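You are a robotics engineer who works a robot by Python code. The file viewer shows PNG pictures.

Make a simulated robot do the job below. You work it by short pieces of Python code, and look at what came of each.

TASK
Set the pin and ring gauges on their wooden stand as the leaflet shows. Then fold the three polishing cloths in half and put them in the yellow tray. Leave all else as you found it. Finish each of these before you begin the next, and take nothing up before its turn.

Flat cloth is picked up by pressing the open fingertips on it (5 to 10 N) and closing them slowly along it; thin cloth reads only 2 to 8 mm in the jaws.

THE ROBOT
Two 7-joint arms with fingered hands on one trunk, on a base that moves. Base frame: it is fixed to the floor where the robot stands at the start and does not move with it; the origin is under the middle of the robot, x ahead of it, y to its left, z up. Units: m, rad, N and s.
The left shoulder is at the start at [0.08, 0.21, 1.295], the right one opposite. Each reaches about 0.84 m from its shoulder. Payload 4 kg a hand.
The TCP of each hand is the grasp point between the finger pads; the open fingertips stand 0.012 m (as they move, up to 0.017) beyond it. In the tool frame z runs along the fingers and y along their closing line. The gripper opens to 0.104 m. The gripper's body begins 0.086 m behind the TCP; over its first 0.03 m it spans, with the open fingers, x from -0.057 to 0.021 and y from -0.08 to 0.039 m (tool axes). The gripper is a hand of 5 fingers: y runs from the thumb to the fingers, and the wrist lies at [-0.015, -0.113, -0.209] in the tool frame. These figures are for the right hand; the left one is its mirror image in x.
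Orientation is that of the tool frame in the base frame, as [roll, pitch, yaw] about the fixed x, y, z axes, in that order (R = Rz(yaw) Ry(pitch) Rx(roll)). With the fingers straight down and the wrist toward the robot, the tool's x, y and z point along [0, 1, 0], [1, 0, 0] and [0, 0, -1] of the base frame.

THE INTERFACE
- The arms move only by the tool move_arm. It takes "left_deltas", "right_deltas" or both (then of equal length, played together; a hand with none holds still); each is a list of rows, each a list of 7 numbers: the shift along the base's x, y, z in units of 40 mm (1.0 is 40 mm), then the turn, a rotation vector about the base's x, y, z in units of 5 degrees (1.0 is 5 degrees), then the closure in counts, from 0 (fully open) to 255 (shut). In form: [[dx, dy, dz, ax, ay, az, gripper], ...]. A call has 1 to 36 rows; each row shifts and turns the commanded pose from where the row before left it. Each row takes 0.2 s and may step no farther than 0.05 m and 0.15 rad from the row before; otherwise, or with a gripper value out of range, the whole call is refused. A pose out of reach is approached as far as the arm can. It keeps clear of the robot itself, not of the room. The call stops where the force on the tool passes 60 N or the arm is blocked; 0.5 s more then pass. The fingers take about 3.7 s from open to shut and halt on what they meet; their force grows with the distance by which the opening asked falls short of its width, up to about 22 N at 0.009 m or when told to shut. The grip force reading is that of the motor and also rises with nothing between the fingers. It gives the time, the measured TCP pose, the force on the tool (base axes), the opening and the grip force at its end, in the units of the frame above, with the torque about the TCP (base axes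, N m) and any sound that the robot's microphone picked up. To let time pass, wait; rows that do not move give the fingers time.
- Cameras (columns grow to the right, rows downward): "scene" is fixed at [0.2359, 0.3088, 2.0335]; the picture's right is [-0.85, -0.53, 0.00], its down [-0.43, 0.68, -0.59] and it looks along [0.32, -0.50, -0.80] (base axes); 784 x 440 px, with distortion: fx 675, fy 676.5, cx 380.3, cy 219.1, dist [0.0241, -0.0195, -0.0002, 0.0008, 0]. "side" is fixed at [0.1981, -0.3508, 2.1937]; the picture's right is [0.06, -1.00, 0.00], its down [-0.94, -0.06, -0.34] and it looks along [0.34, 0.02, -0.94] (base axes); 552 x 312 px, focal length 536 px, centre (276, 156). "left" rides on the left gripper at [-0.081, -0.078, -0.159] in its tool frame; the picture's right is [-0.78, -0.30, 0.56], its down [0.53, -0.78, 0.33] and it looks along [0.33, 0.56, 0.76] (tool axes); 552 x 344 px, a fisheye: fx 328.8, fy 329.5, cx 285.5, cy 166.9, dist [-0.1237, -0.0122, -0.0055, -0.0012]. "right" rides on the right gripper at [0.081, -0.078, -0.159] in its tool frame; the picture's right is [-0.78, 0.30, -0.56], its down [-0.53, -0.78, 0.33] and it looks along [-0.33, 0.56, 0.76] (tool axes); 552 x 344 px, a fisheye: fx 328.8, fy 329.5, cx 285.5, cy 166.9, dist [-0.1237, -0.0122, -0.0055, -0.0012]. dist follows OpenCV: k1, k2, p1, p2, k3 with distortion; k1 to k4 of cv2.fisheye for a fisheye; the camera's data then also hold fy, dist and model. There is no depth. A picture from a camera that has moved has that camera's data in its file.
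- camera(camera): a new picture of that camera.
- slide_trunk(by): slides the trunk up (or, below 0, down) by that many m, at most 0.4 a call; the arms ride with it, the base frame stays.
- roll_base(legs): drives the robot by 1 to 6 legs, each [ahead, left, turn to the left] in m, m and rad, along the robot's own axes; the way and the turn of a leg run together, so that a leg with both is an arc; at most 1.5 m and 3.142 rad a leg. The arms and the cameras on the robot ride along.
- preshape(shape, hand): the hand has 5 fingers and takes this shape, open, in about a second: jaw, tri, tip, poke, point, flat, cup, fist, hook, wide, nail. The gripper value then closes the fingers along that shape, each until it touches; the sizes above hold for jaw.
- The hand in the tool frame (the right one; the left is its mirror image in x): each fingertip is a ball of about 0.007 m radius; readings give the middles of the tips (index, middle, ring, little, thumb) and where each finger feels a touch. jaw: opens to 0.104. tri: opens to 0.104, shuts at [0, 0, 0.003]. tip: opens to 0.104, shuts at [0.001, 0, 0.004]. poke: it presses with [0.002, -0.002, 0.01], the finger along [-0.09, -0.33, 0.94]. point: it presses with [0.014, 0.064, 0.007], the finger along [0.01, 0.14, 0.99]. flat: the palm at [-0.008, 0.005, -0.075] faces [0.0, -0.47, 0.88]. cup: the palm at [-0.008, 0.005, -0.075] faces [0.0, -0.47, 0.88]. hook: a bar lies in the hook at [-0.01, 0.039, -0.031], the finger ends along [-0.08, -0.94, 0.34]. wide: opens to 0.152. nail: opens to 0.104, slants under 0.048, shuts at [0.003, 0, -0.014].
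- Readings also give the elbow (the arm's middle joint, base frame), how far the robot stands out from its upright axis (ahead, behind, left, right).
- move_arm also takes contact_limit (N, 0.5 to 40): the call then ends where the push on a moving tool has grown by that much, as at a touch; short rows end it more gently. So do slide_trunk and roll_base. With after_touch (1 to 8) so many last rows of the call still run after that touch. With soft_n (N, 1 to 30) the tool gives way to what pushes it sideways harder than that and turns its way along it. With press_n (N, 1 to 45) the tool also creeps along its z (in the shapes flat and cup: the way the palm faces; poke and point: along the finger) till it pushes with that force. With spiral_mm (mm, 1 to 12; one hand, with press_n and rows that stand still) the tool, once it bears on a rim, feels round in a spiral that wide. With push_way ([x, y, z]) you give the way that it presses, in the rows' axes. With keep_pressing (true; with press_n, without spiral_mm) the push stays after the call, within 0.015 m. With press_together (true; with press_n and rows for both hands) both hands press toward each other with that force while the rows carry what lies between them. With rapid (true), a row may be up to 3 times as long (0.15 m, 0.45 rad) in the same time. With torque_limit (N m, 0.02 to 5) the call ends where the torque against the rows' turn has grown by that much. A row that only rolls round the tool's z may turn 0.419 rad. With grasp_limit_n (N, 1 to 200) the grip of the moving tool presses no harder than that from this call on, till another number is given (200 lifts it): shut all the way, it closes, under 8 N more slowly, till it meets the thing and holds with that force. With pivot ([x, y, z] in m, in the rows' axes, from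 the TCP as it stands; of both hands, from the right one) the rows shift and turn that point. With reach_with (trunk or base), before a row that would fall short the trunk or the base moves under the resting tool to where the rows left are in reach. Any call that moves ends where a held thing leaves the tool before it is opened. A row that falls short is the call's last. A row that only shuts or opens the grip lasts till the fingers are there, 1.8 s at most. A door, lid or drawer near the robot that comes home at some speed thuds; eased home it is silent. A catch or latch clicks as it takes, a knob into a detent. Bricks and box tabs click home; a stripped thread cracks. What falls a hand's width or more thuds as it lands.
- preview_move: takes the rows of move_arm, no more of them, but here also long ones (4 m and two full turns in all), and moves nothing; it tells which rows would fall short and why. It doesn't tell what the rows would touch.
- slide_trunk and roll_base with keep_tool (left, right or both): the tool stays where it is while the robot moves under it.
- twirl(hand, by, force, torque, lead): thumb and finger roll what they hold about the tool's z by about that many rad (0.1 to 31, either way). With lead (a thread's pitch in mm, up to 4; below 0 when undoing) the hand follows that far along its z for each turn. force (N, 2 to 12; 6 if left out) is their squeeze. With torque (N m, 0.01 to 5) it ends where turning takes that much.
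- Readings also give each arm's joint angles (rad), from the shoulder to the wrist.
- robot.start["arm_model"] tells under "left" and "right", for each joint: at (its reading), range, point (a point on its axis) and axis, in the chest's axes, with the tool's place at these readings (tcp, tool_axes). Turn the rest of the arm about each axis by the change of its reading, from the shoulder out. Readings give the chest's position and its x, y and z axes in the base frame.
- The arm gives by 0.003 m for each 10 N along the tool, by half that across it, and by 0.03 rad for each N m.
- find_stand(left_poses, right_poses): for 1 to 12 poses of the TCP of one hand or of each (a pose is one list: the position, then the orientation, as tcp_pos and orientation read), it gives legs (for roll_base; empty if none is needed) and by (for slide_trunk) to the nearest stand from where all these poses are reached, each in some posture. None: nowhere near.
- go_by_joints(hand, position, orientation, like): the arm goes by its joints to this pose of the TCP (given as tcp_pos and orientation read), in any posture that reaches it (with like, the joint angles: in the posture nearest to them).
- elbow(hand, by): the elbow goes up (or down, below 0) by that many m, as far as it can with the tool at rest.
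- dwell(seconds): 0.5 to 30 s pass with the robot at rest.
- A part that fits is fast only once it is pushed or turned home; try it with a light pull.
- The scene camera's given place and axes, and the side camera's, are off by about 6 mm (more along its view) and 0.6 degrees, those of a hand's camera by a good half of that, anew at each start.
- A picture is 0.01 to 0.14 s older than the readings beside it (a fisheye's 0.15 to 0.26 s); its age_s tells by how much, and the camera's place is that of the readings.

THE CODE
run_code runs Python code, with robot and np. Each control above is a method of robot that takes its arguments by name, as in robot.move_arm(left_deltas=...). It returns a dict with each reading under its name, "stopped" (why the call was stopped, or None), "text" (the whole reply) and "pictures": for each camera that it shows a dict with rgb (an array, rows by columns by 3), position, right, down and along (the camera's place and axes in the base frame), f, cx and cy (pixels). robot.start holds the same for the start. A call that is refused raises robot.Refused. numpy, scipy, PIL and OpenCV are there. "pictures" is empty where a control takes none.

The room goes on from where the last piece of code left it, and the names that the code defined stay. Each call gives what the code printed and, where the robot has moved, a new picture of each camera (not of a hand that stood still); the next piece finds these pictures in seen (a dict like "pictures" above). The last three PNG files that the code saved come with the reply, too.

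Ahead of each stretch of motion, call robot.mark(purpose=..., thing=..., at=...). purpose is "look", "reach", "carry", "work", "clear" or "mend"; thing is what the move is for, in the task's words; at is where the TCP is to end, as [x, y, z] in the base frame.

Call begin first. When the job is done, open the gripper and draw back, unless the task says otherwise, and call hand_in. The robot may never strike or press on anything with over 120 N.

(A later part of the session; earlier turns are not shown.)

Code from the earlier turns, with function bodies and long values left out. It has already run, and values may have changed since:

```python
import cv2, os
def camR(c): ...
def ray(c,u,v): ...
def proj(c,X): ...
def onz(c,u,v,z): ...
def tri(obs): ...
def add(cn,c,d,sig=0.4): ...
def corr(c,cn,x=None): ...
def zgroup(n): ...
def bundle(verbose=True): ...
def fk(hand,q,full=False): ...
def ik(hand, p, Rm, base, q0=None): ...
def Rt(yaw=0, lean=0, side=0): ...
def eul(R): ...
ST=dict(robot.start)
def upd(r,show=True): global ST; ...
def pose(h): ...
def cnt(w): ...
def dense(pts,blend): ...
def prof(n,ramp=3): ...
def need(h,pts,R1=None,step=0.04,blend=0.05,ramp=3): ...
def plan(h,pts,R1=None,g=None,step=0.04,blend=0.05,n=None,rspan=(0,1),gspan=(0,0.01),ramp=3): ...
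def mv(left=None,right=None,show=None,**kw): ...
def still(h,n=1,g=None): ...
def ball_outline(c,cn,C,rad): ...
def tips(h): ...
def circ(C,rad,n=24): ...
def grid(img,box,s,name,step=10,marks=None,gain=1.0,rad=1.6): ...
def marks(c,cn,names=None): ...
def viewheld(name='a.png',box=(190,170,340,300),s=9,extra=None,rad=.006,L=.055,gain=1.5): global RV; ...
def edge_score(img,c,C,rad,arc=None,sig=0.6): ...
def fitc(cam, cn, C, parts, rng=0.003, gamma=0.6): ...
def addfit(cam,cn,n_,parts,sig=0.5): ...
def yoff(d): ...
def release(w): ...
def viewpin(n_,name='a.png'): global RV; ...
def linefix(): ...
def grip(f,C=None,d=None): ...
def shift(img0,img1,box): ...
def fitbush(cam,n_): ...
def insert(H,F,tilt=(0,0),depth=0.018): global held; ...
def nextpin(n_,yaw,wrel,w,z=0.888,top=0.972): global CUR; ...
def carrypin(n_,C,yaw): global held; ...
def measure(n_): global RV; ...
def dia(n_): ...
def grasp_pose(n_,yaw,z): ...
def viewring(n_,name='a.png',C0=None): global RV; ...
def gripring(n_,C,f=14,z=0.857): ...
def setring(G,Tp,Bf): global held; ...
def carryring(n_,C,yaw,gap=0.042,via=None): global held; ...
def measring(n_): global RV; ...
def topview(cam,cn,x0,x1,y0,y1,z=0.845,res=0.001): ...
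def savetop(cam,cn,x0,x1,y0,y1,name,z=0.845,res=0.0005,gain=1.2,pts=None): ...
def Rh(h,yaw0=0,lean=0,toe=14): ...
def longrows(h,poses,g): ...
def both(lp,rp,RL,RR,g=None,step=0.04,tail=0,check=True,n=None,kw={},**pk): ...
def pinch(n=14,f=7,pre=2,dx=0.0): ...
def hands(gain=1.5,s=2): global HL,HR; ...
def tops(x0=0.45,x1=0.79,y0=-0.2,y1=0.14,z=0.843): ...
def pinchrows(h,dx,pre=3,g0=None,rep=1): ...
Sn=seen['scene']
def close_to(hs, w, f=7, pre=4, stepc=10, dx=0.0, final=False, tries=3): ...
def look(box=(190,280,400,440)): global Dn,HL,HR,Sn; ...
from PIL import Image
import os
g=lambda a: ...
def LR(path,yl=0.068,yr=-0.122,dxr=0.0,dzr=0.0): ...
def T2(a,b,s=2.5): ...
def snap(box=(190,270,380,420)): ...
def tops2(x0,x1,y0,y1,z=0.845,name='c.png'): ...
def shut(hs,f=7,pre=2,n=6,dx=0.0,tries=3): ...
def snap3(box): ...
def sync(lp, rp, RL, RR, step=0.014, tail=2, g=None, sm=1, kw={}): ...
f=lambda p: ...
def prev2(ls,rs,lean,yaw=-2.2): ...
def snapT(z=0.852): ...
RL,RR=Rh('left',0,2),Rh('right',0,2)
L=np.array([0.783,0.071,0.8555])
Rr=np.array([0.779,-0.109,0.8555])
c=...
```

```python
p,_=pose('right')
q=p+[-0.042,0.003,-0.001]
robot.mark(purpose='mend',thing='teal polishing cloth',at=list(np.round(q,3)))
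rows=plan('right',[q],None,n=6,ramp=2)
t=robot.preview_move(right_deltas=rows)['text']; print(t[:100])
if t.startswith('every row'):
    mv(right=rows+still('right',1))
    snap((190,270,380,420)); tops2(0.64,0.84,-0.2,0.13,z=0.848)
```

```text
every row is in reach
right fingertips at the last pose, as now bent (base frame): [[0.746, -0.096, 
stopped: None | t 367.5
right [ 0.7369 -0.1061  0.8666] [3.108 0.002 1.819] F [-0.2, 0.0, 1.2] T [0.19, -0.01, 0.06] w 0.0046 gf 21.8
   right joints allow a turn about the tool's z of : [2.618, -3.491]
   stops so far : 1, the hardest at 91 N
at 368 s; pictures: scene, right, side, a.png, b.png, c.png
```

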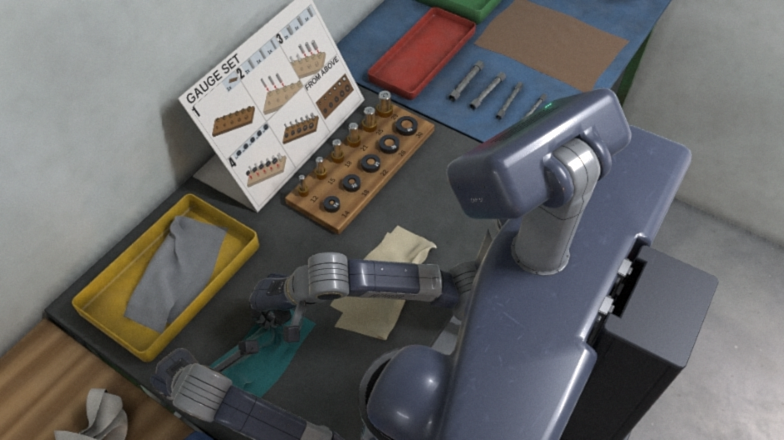

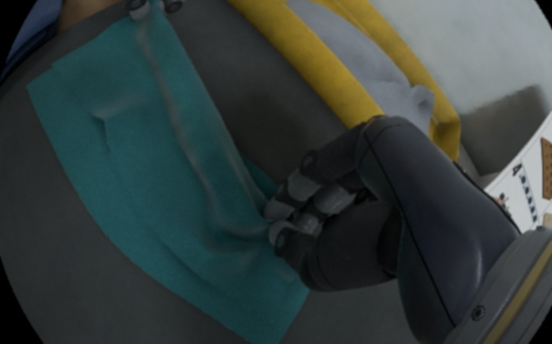

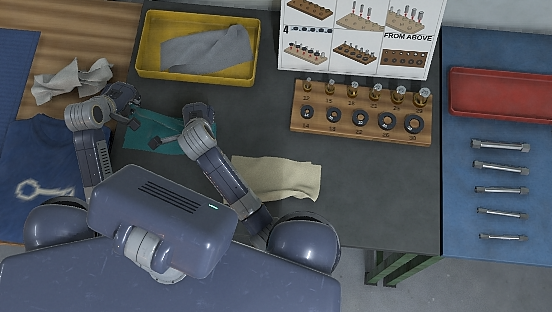

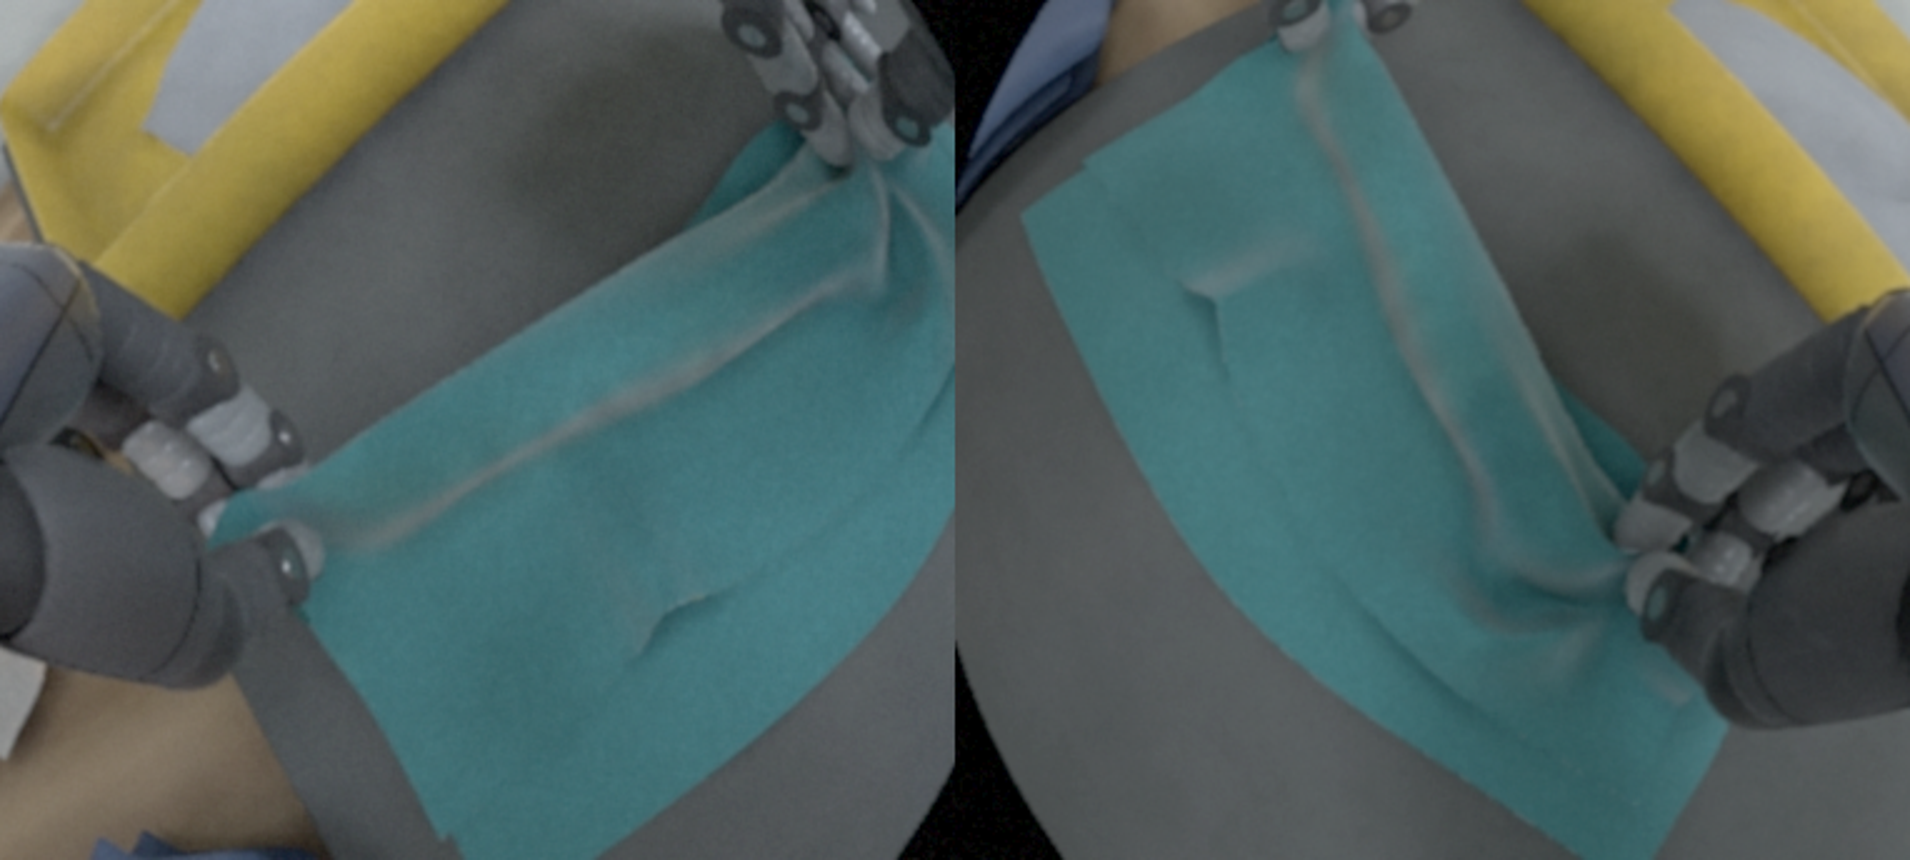

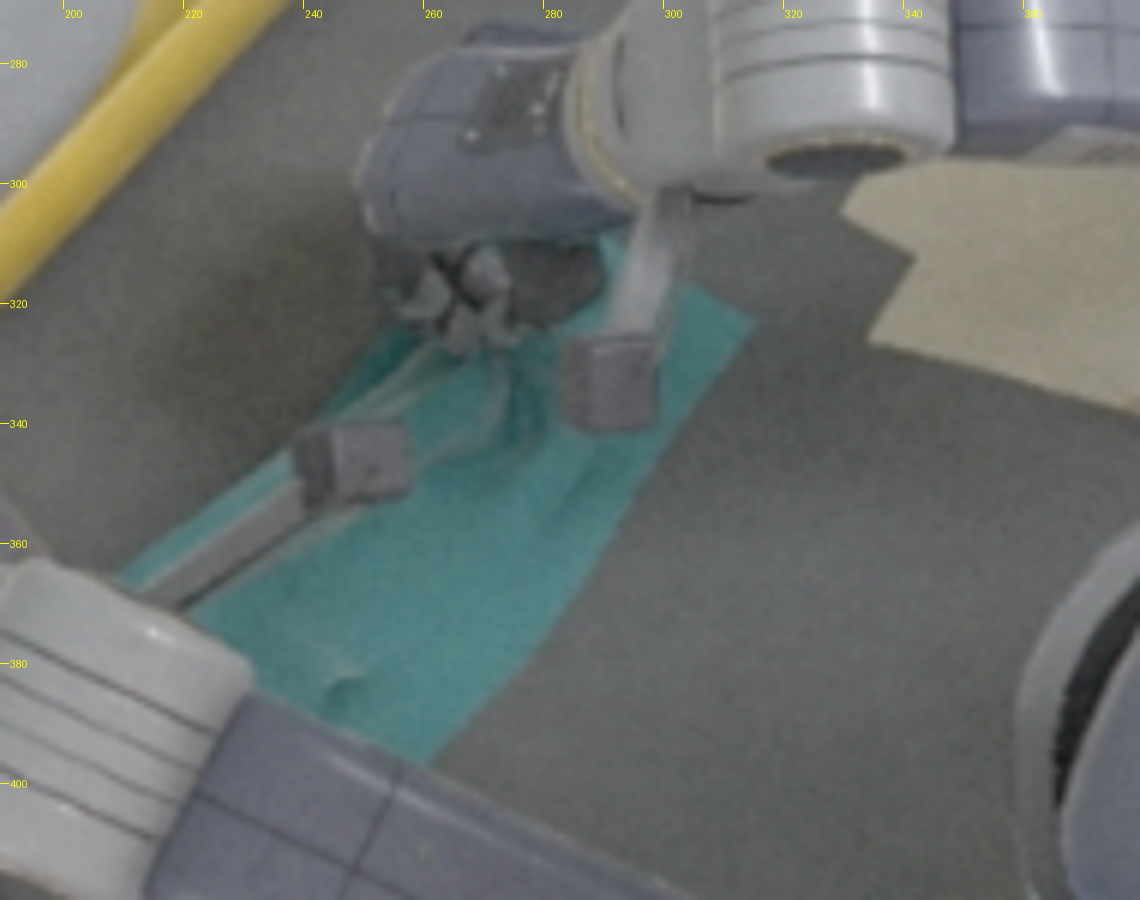

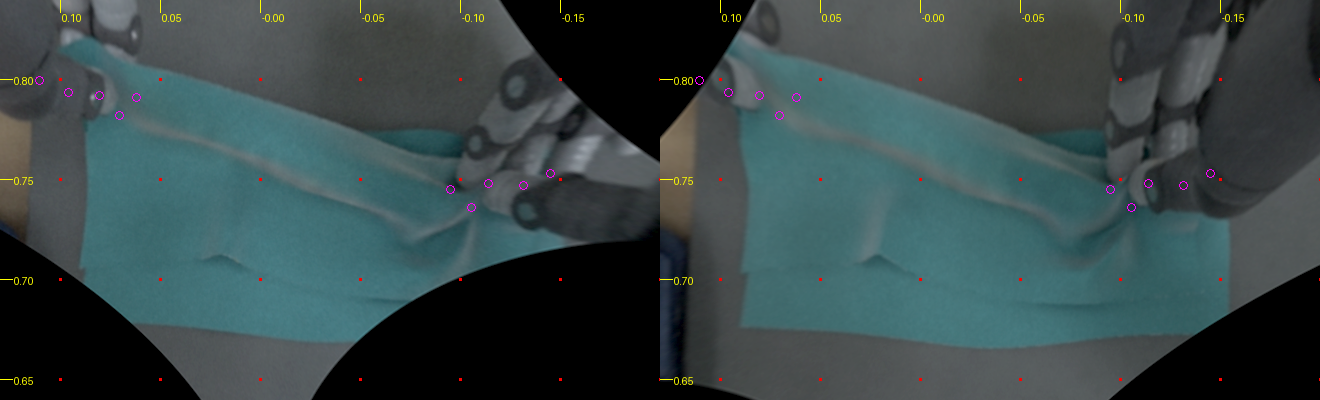

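```python
def enh(img,box,s,name):
    a=img[box[1]:box[3],box[0]:box[2]].astype(np.float32)
    a=cv2.GaussianBlur(a,(0,0),0.7)
    lo,hi=np.percentile(a,1),np.percentile(a,99.5)
    a=np.clip((a-lo)/(hi-lo),0,1)*255
    Image.fromarray(a.astype(np.uint8)).resize(((box[2]-box[0])*s,(box[3]-box[1])*s),Image.BICUBIC).save(name)
enh(HL['rgb'],(400,20,552,170),8,'a.png')
enh(HR['rgb'],(170,130,340,344),6,'b.png')
enh(Sn['rgb'],(220,295,325,375),11,'c.png')
```

```text
at 368 s; pictures: a.png, b.png, c.png
```

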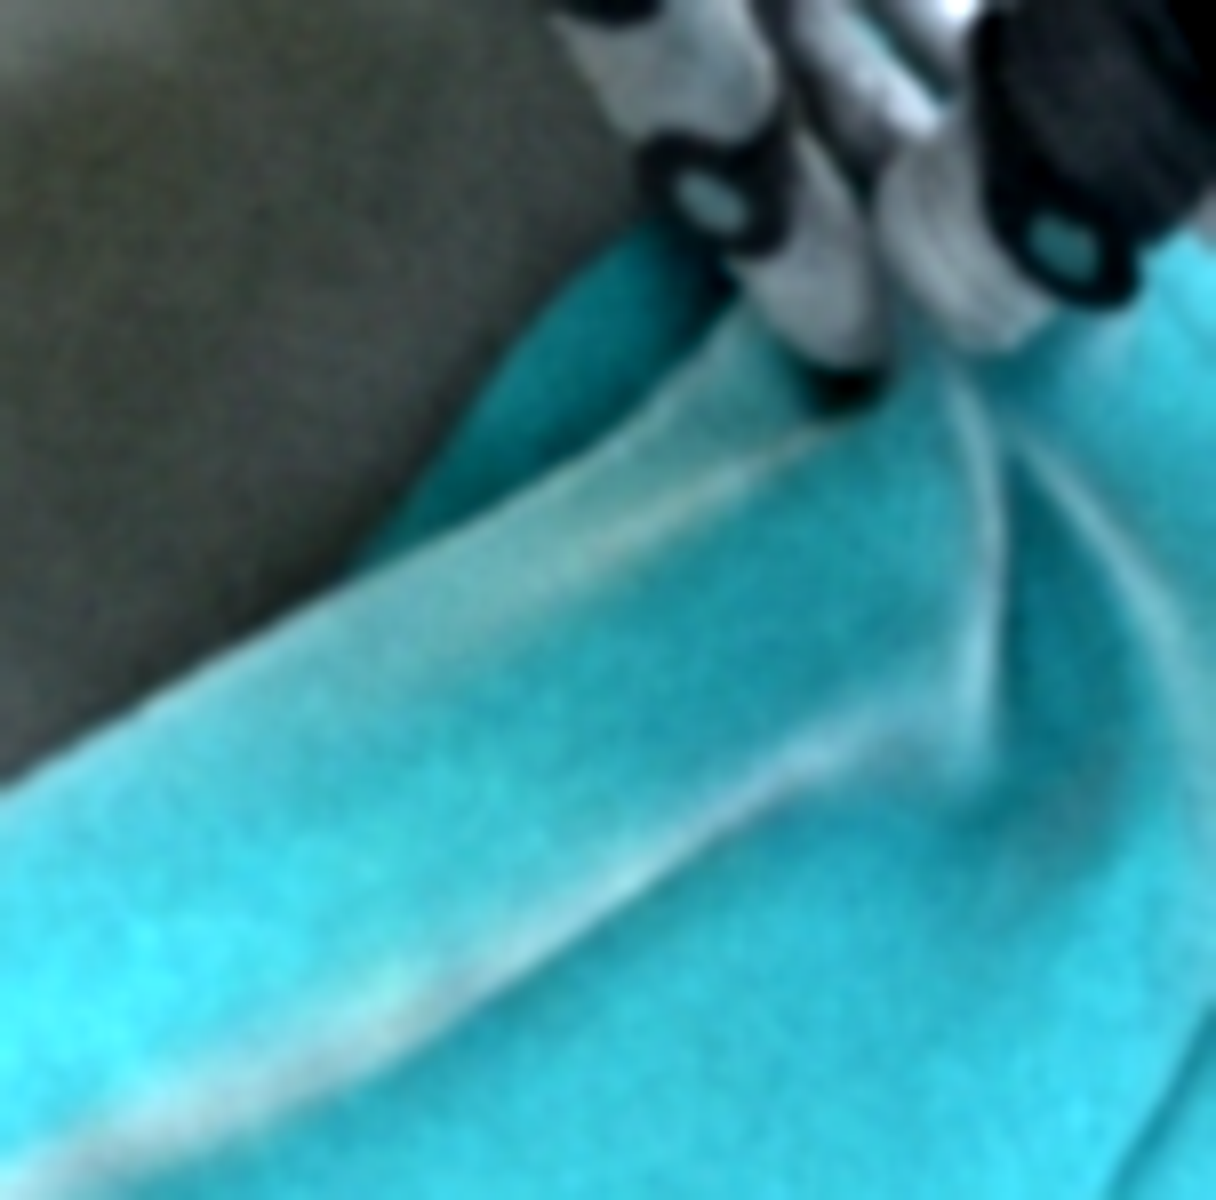

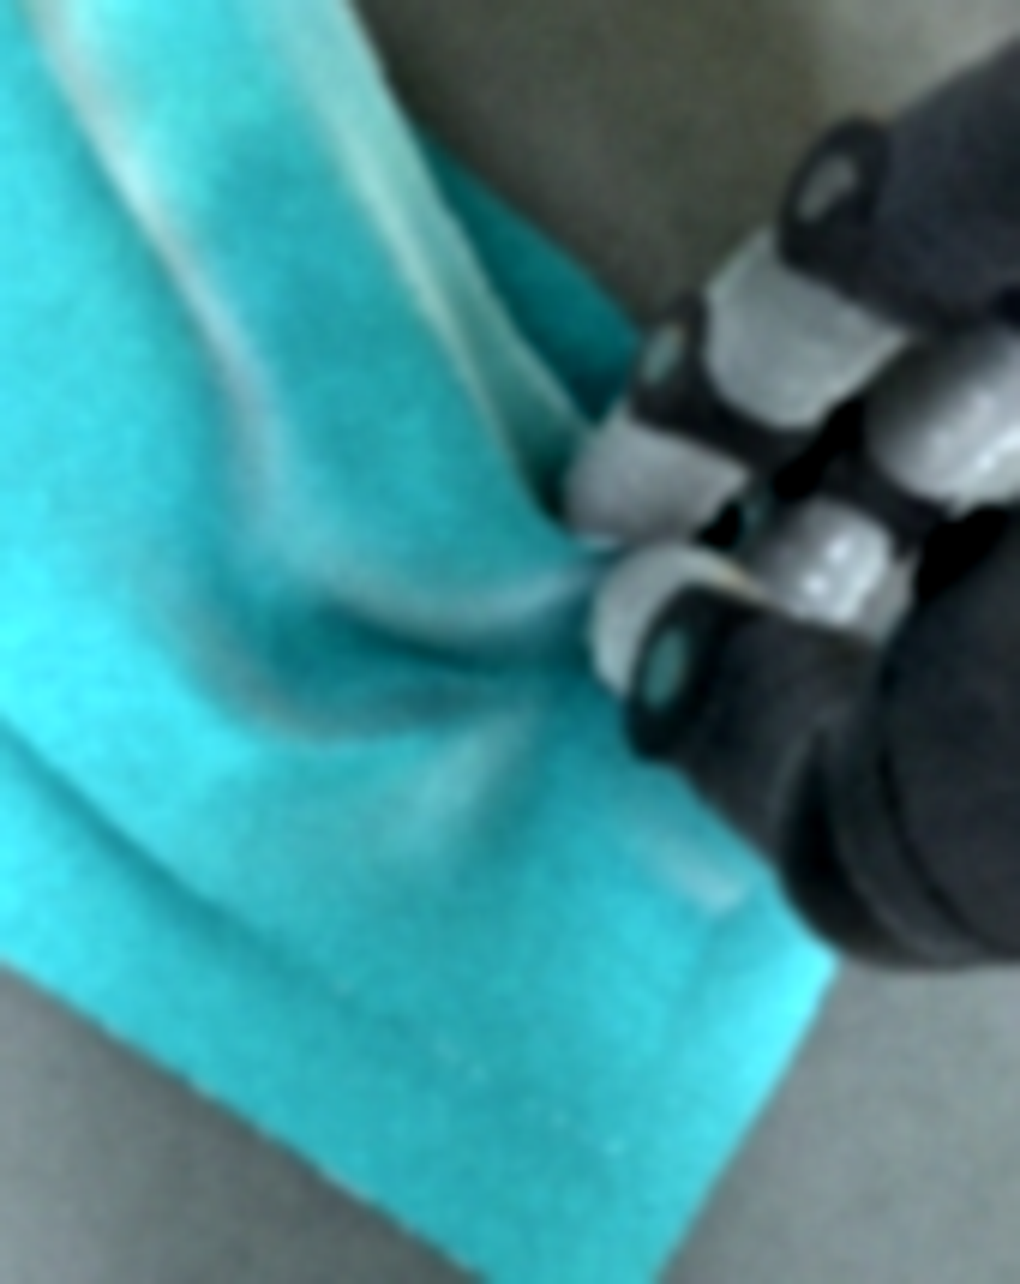

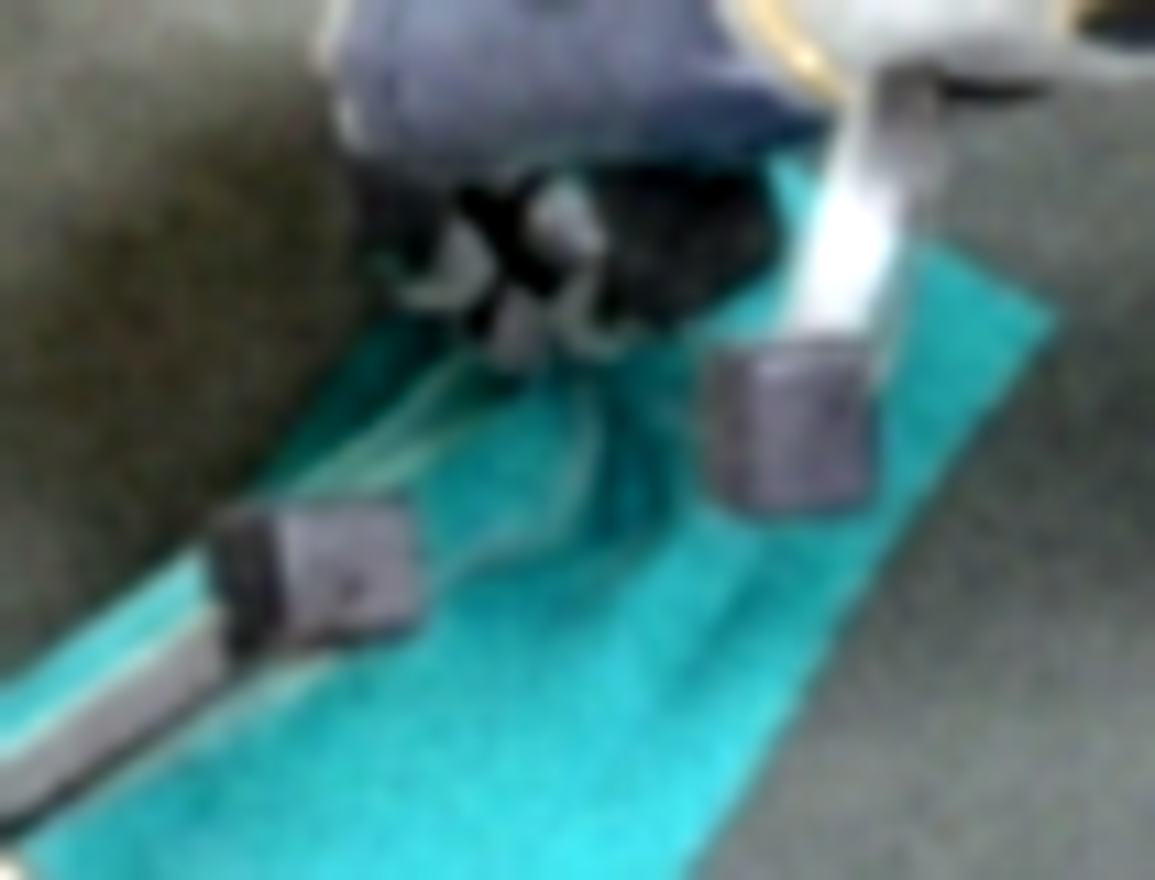

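```python
ls=[(0.775,0.06,0.95),(0.83,0.01,1.04),(0.91,0.008,1.02),(0.93,0.008,0.94),(0.995,0.006,0.872)]
rs=[(0.768,-0.12,0.975),(0.825,-0.17,1.07),(0.905,-0.172,1.05),(0.915,-0.172,0.95),(0.96,-0.172,0.872)]
for ln in (2,5,8,11): print(ln,prev2(ls,rs,ln))
```

```text
2 every row is in reach | left 
5 every row is in reach | left 
8 every row is in reach | left 
11 every row is in reach | left
at 368 s; pictures: scene, side
```

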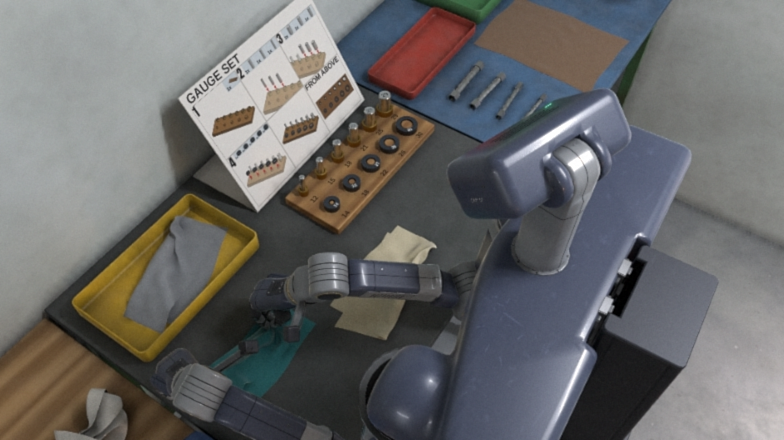

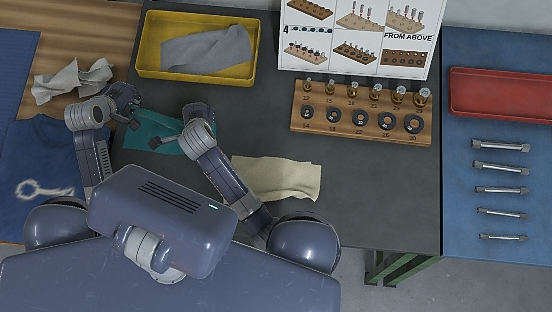

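```python
robot.mark(purpose='carry',thing='teal polishing cloth',at=[0.995,0.006,0.872])
RL,RR=Rh('left',-2.2,2),Rh('right',-2.2,2)
r=sync([np.array([0.778,0.066,0.92]),np.array([0.785,0.04,1.0]),np.array([0.845,0.008,1.045])],
       [np.array([0.765,-0.113,0.94]),np.array([0.779,-0.14,1.028]),np.array([0.838,-0.172,1.073])],RL,RR,step=0.02,tail=2,sm=2)
snap((100,200,380,420))
```

```text
stopped: None | t 371.3
left [0.8454 0.0083 1.0451] [ 3.107 -0.012  1.292] F [-0.3, -1.8, -0.1] T [0.23, 0.02, 0.03] w 0.0041 gf 22.1
right [ 0.8382 -0.1728  1.0735] [3.115 0.014 1.775] F [-0.4, -0.4, 1.0] T [0.15, 0.09, 0.06] w 0.0046 gf 21.9
   left_mean force : [-0.44, -1.4, -0.07]
   right_mean force : [-0.58, -0.67, 1.09]
   left joints allow a turn about the tool's z of : [2.094, -2.618]
   right joints allow a turn about the tool's z of : [1.745, -2.094]
   stops so far : 1, the hardest at 91 N
at 372 s; pictures: scene, right, left, side, c.png, a.png, b.png
```

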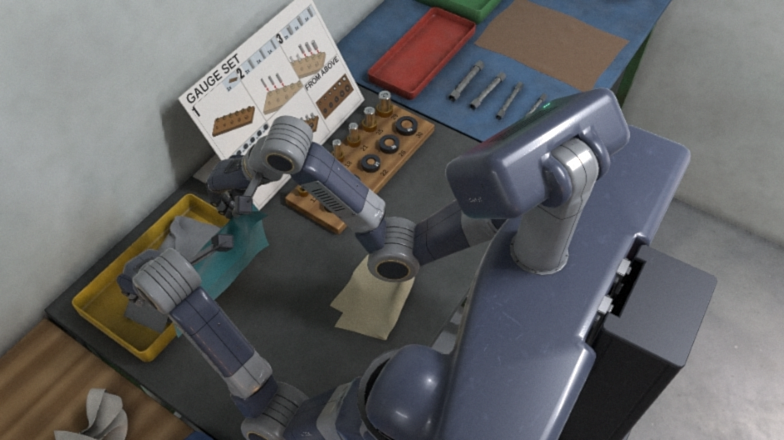

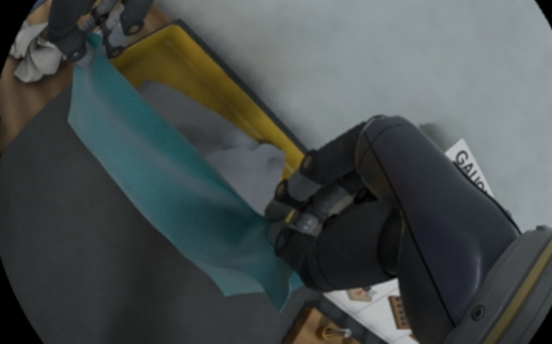

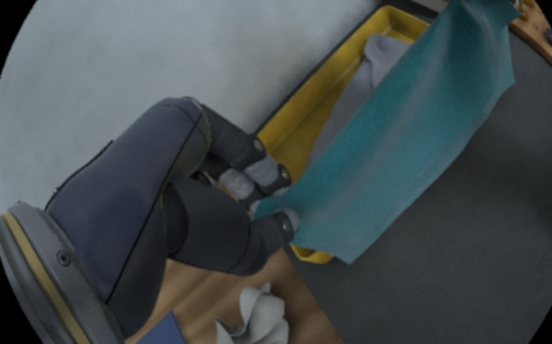

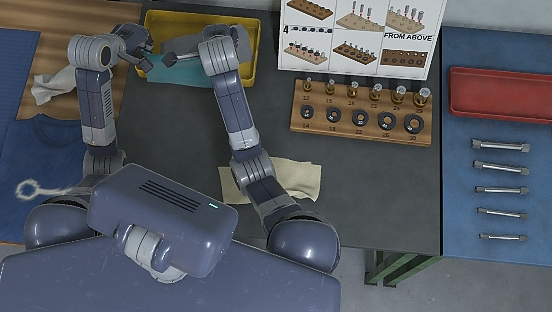

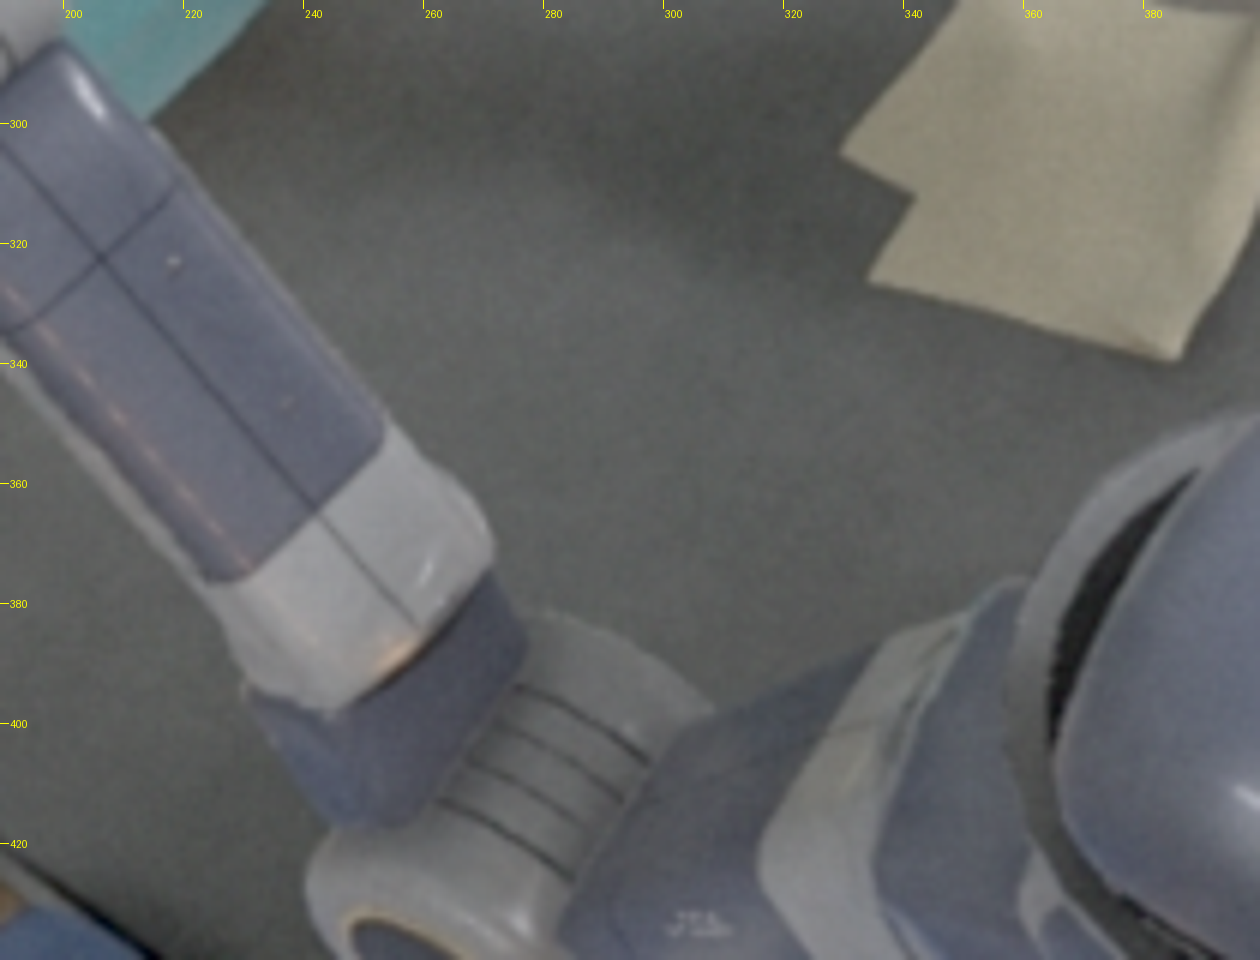

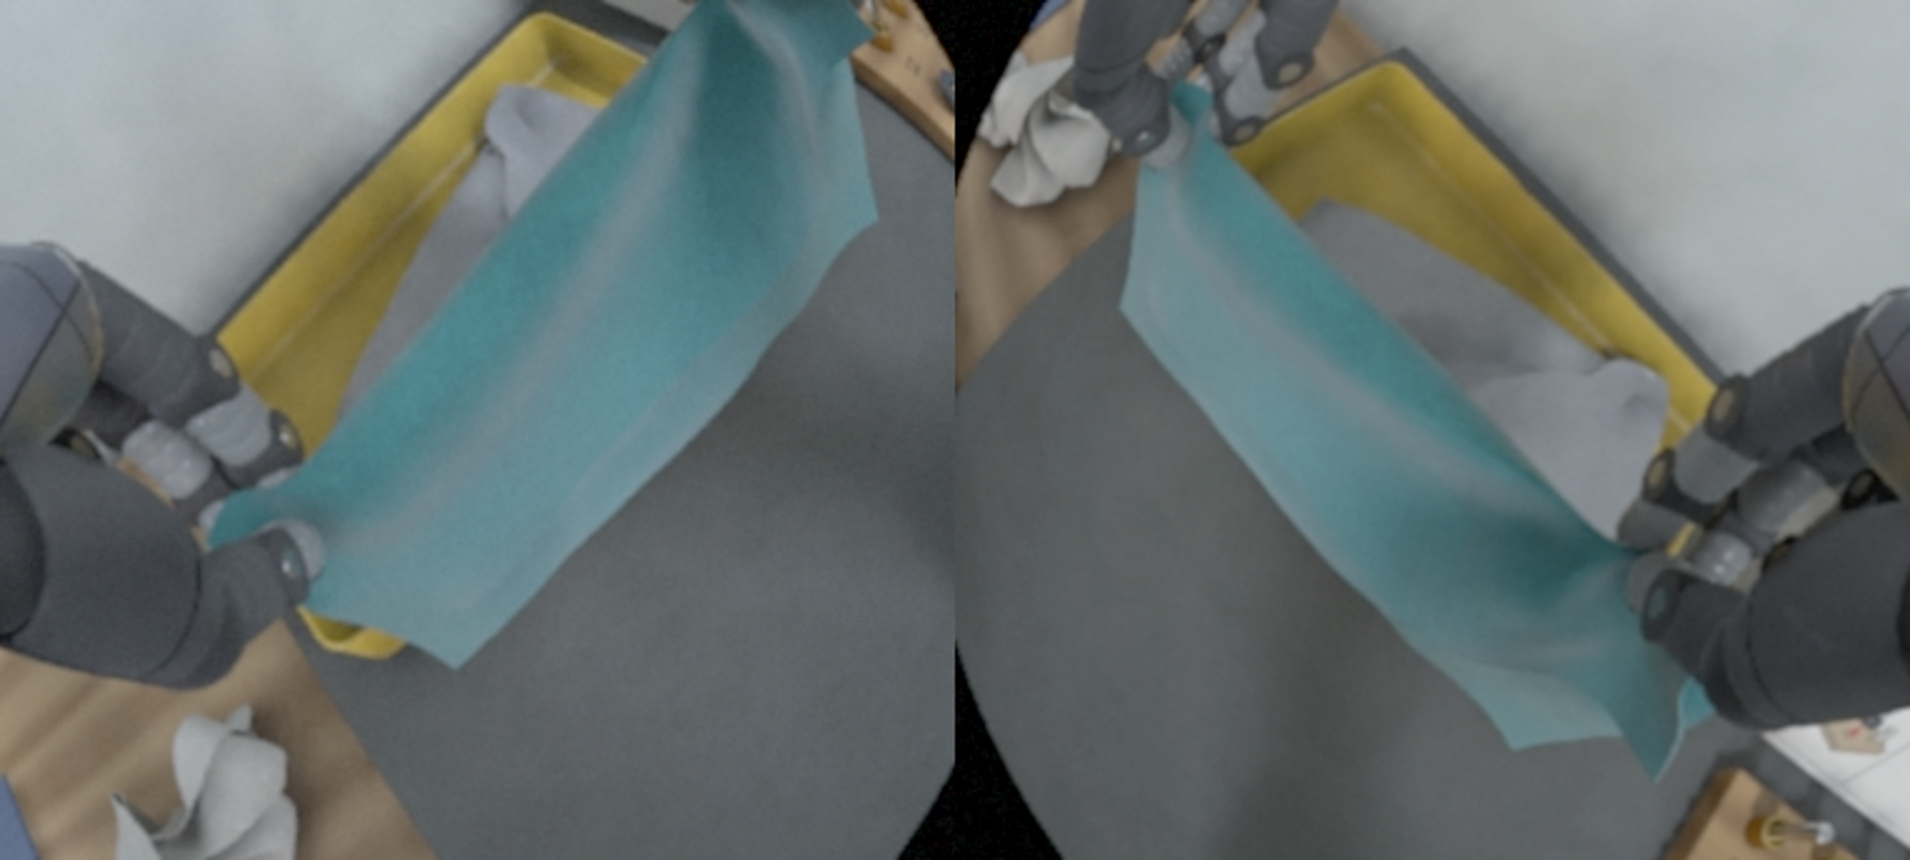

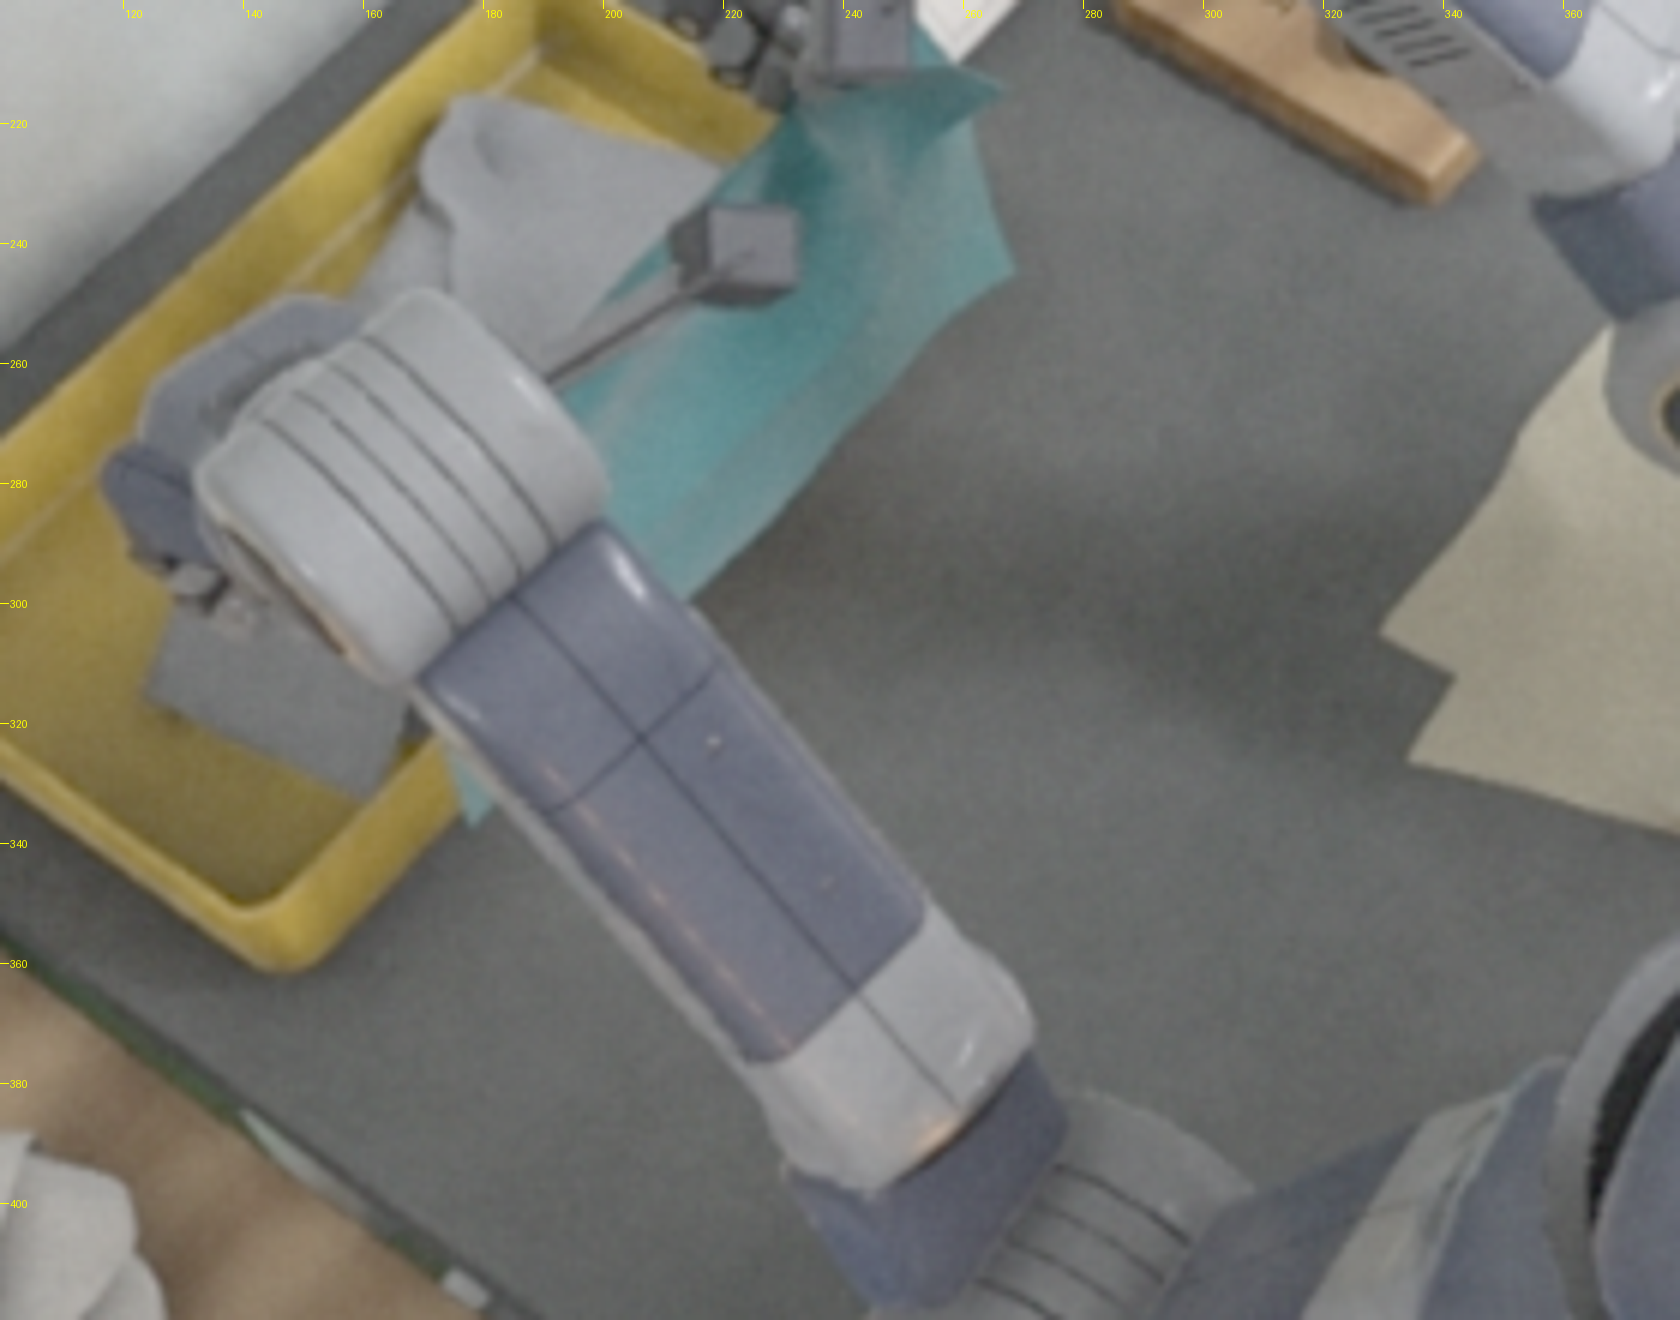

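```python
def TS(a,b): return T2((a[0]+425,a[1]),(b[0]-955,b[1]))
print('botL',TS((457,668),(1120,307)))
print('botR',TS((878,217),(1512,750)))
print('topR',TS((873,36),(1657,782)))
enh(HL['rgb'],(270,0,552,290),4,'a.png')
enh(HR['rgb'],(40,20,330,330),4,'b.png')
os.remove('c.png')
```

```text
botL (array([0.8401, 0.0309, 0.919 ]), array([0.72, 0.66]))
botR (array([ 0.8197, -0.2205,  0.9206]), array([1.46, 1.48]))
topR (array([ 0.8136, -0.2269,  1.0246]), array([0.76, 0.86]))
at 372 s; pictures: a.png, b.png
```

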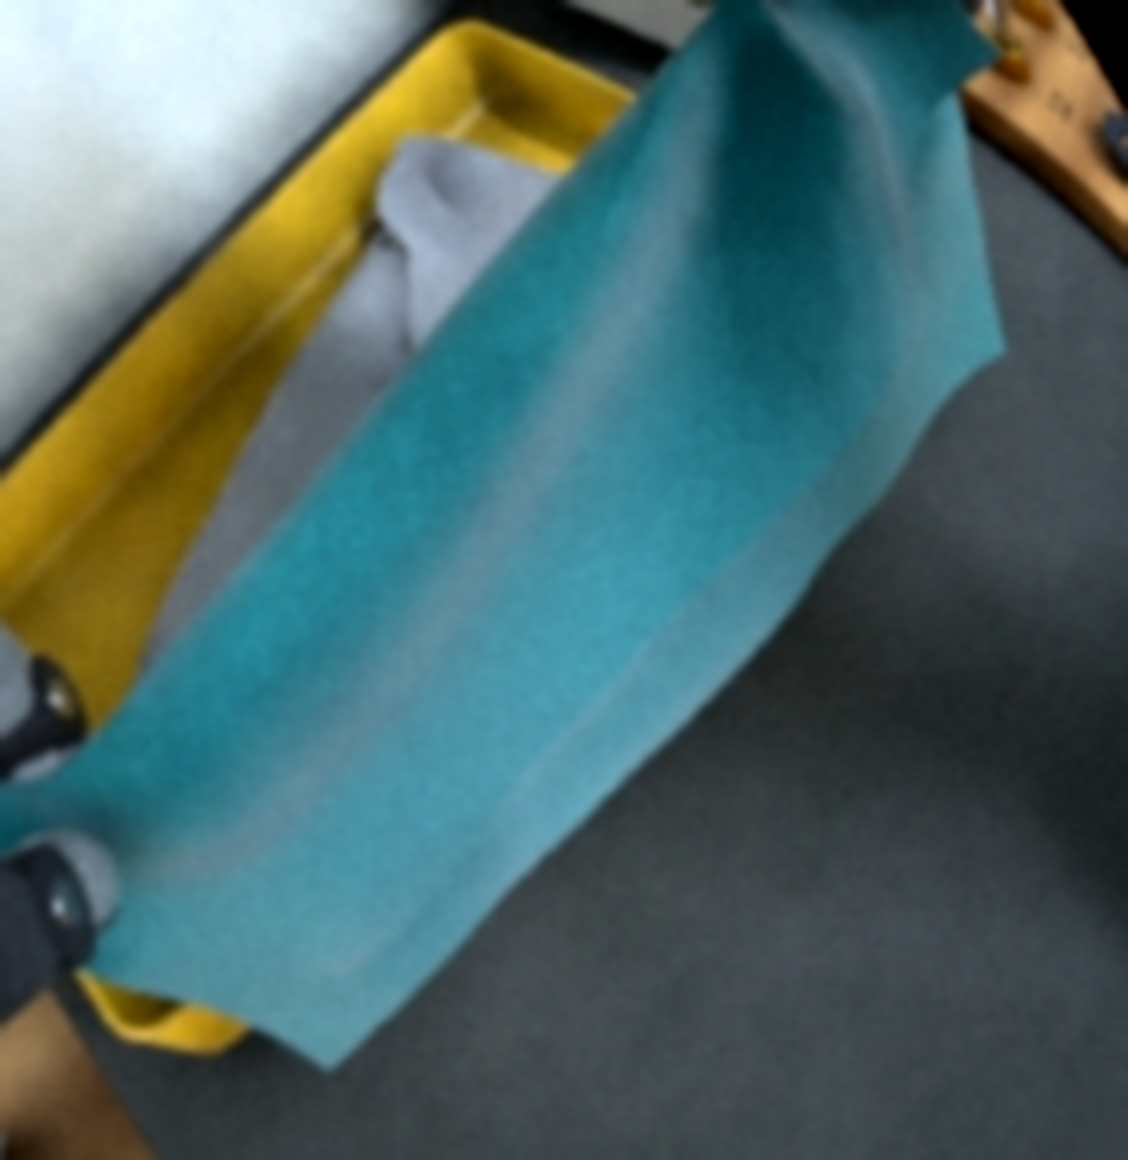

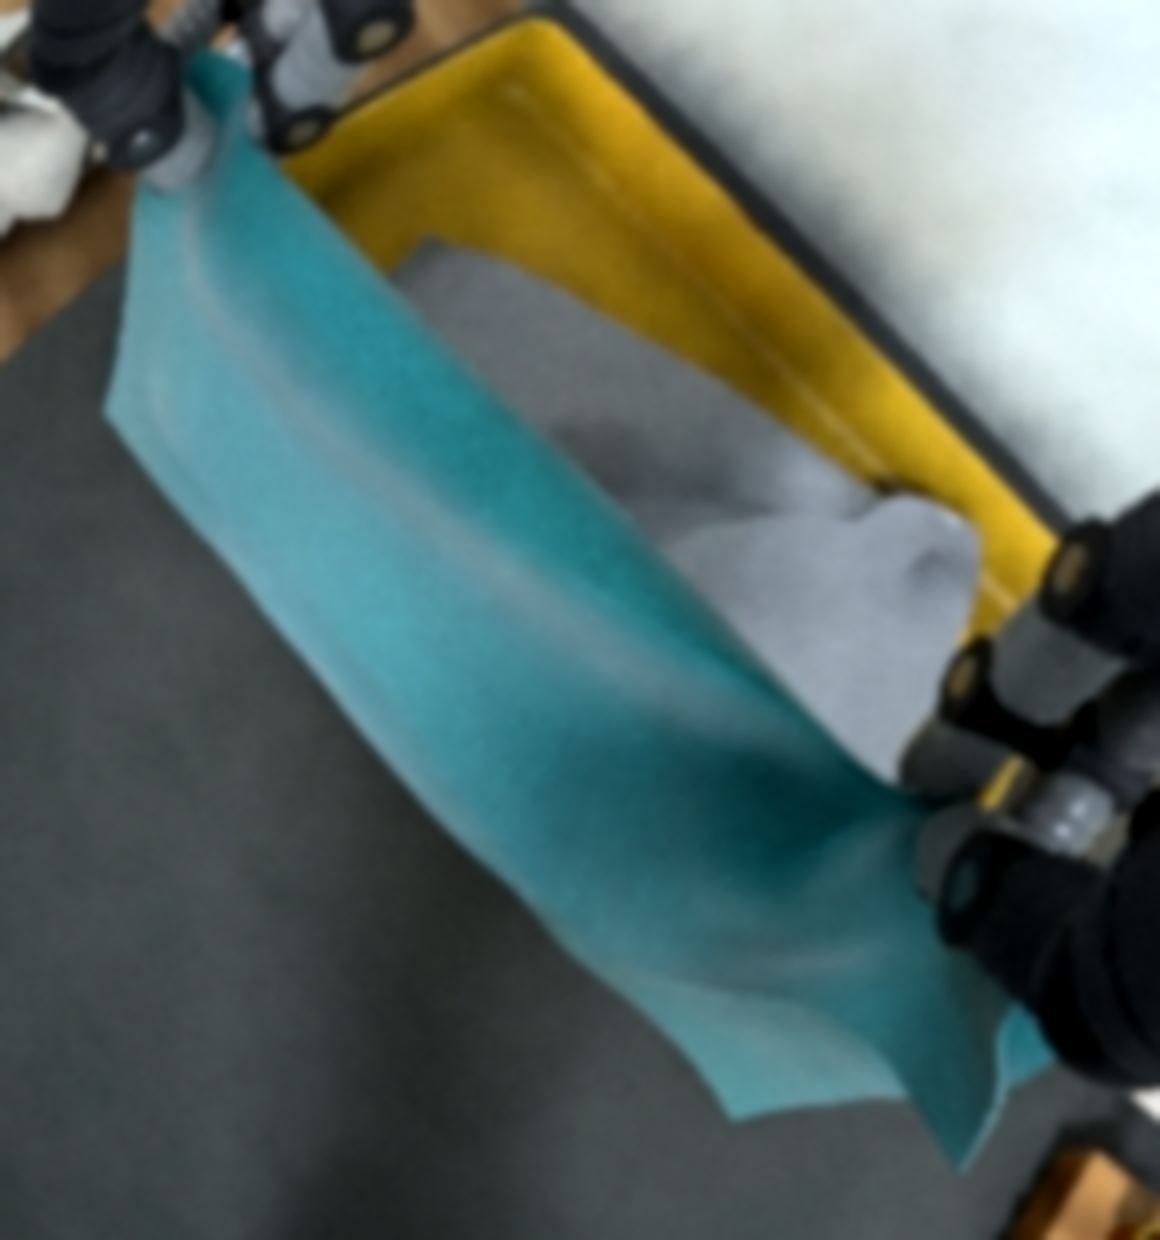

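```python
robot.mark(purpose='carry',thing='teal polishing cloth',at=[1.003,0.008,0.873])
lp=[np.array([x,0.009,z]) for x,z in [(0.903,1.014),(0.917,0.984),(0.937,0.963),(0.937,0.940)]]
rp=[np.array([x,y,z]) for x,y,z in [(0.906,-0.171,1.042),(0.925,-0.171,1.012),(0.947,-0.171,0.99),(0.962,-0.170,0.966)]]
r=sync(lp,rp,RL,RR,step=0.012,tail=1,sm=1)
snap((100,180,300,380))
```

```text
stopped: None | t 375.6
left [0.9369 0.0085 0.9396] [ 3.108 -0.011  1.292] F [0.9, -1.7, 0.9] T [0.4, 0.14, 0.04] w 0.0041 gf 21.6
right [ 0.9617 -0.1697  0.9661] [3.105 0.01  1.775] F [0.2, 0.8, 1.2] T [-0.06, 0.16, -0.07] w 0.0046 gf 21.1
   left joints allow a turn about the tool's z of : [1.222, -2.094]
   right joints allow a turn about the tool's z of : [1.047, -1.047]
   stops so far : 1, the hardest at 91 N
at 376 s; pictures: scene, right, left, side, c.png, a.png, b.png
```

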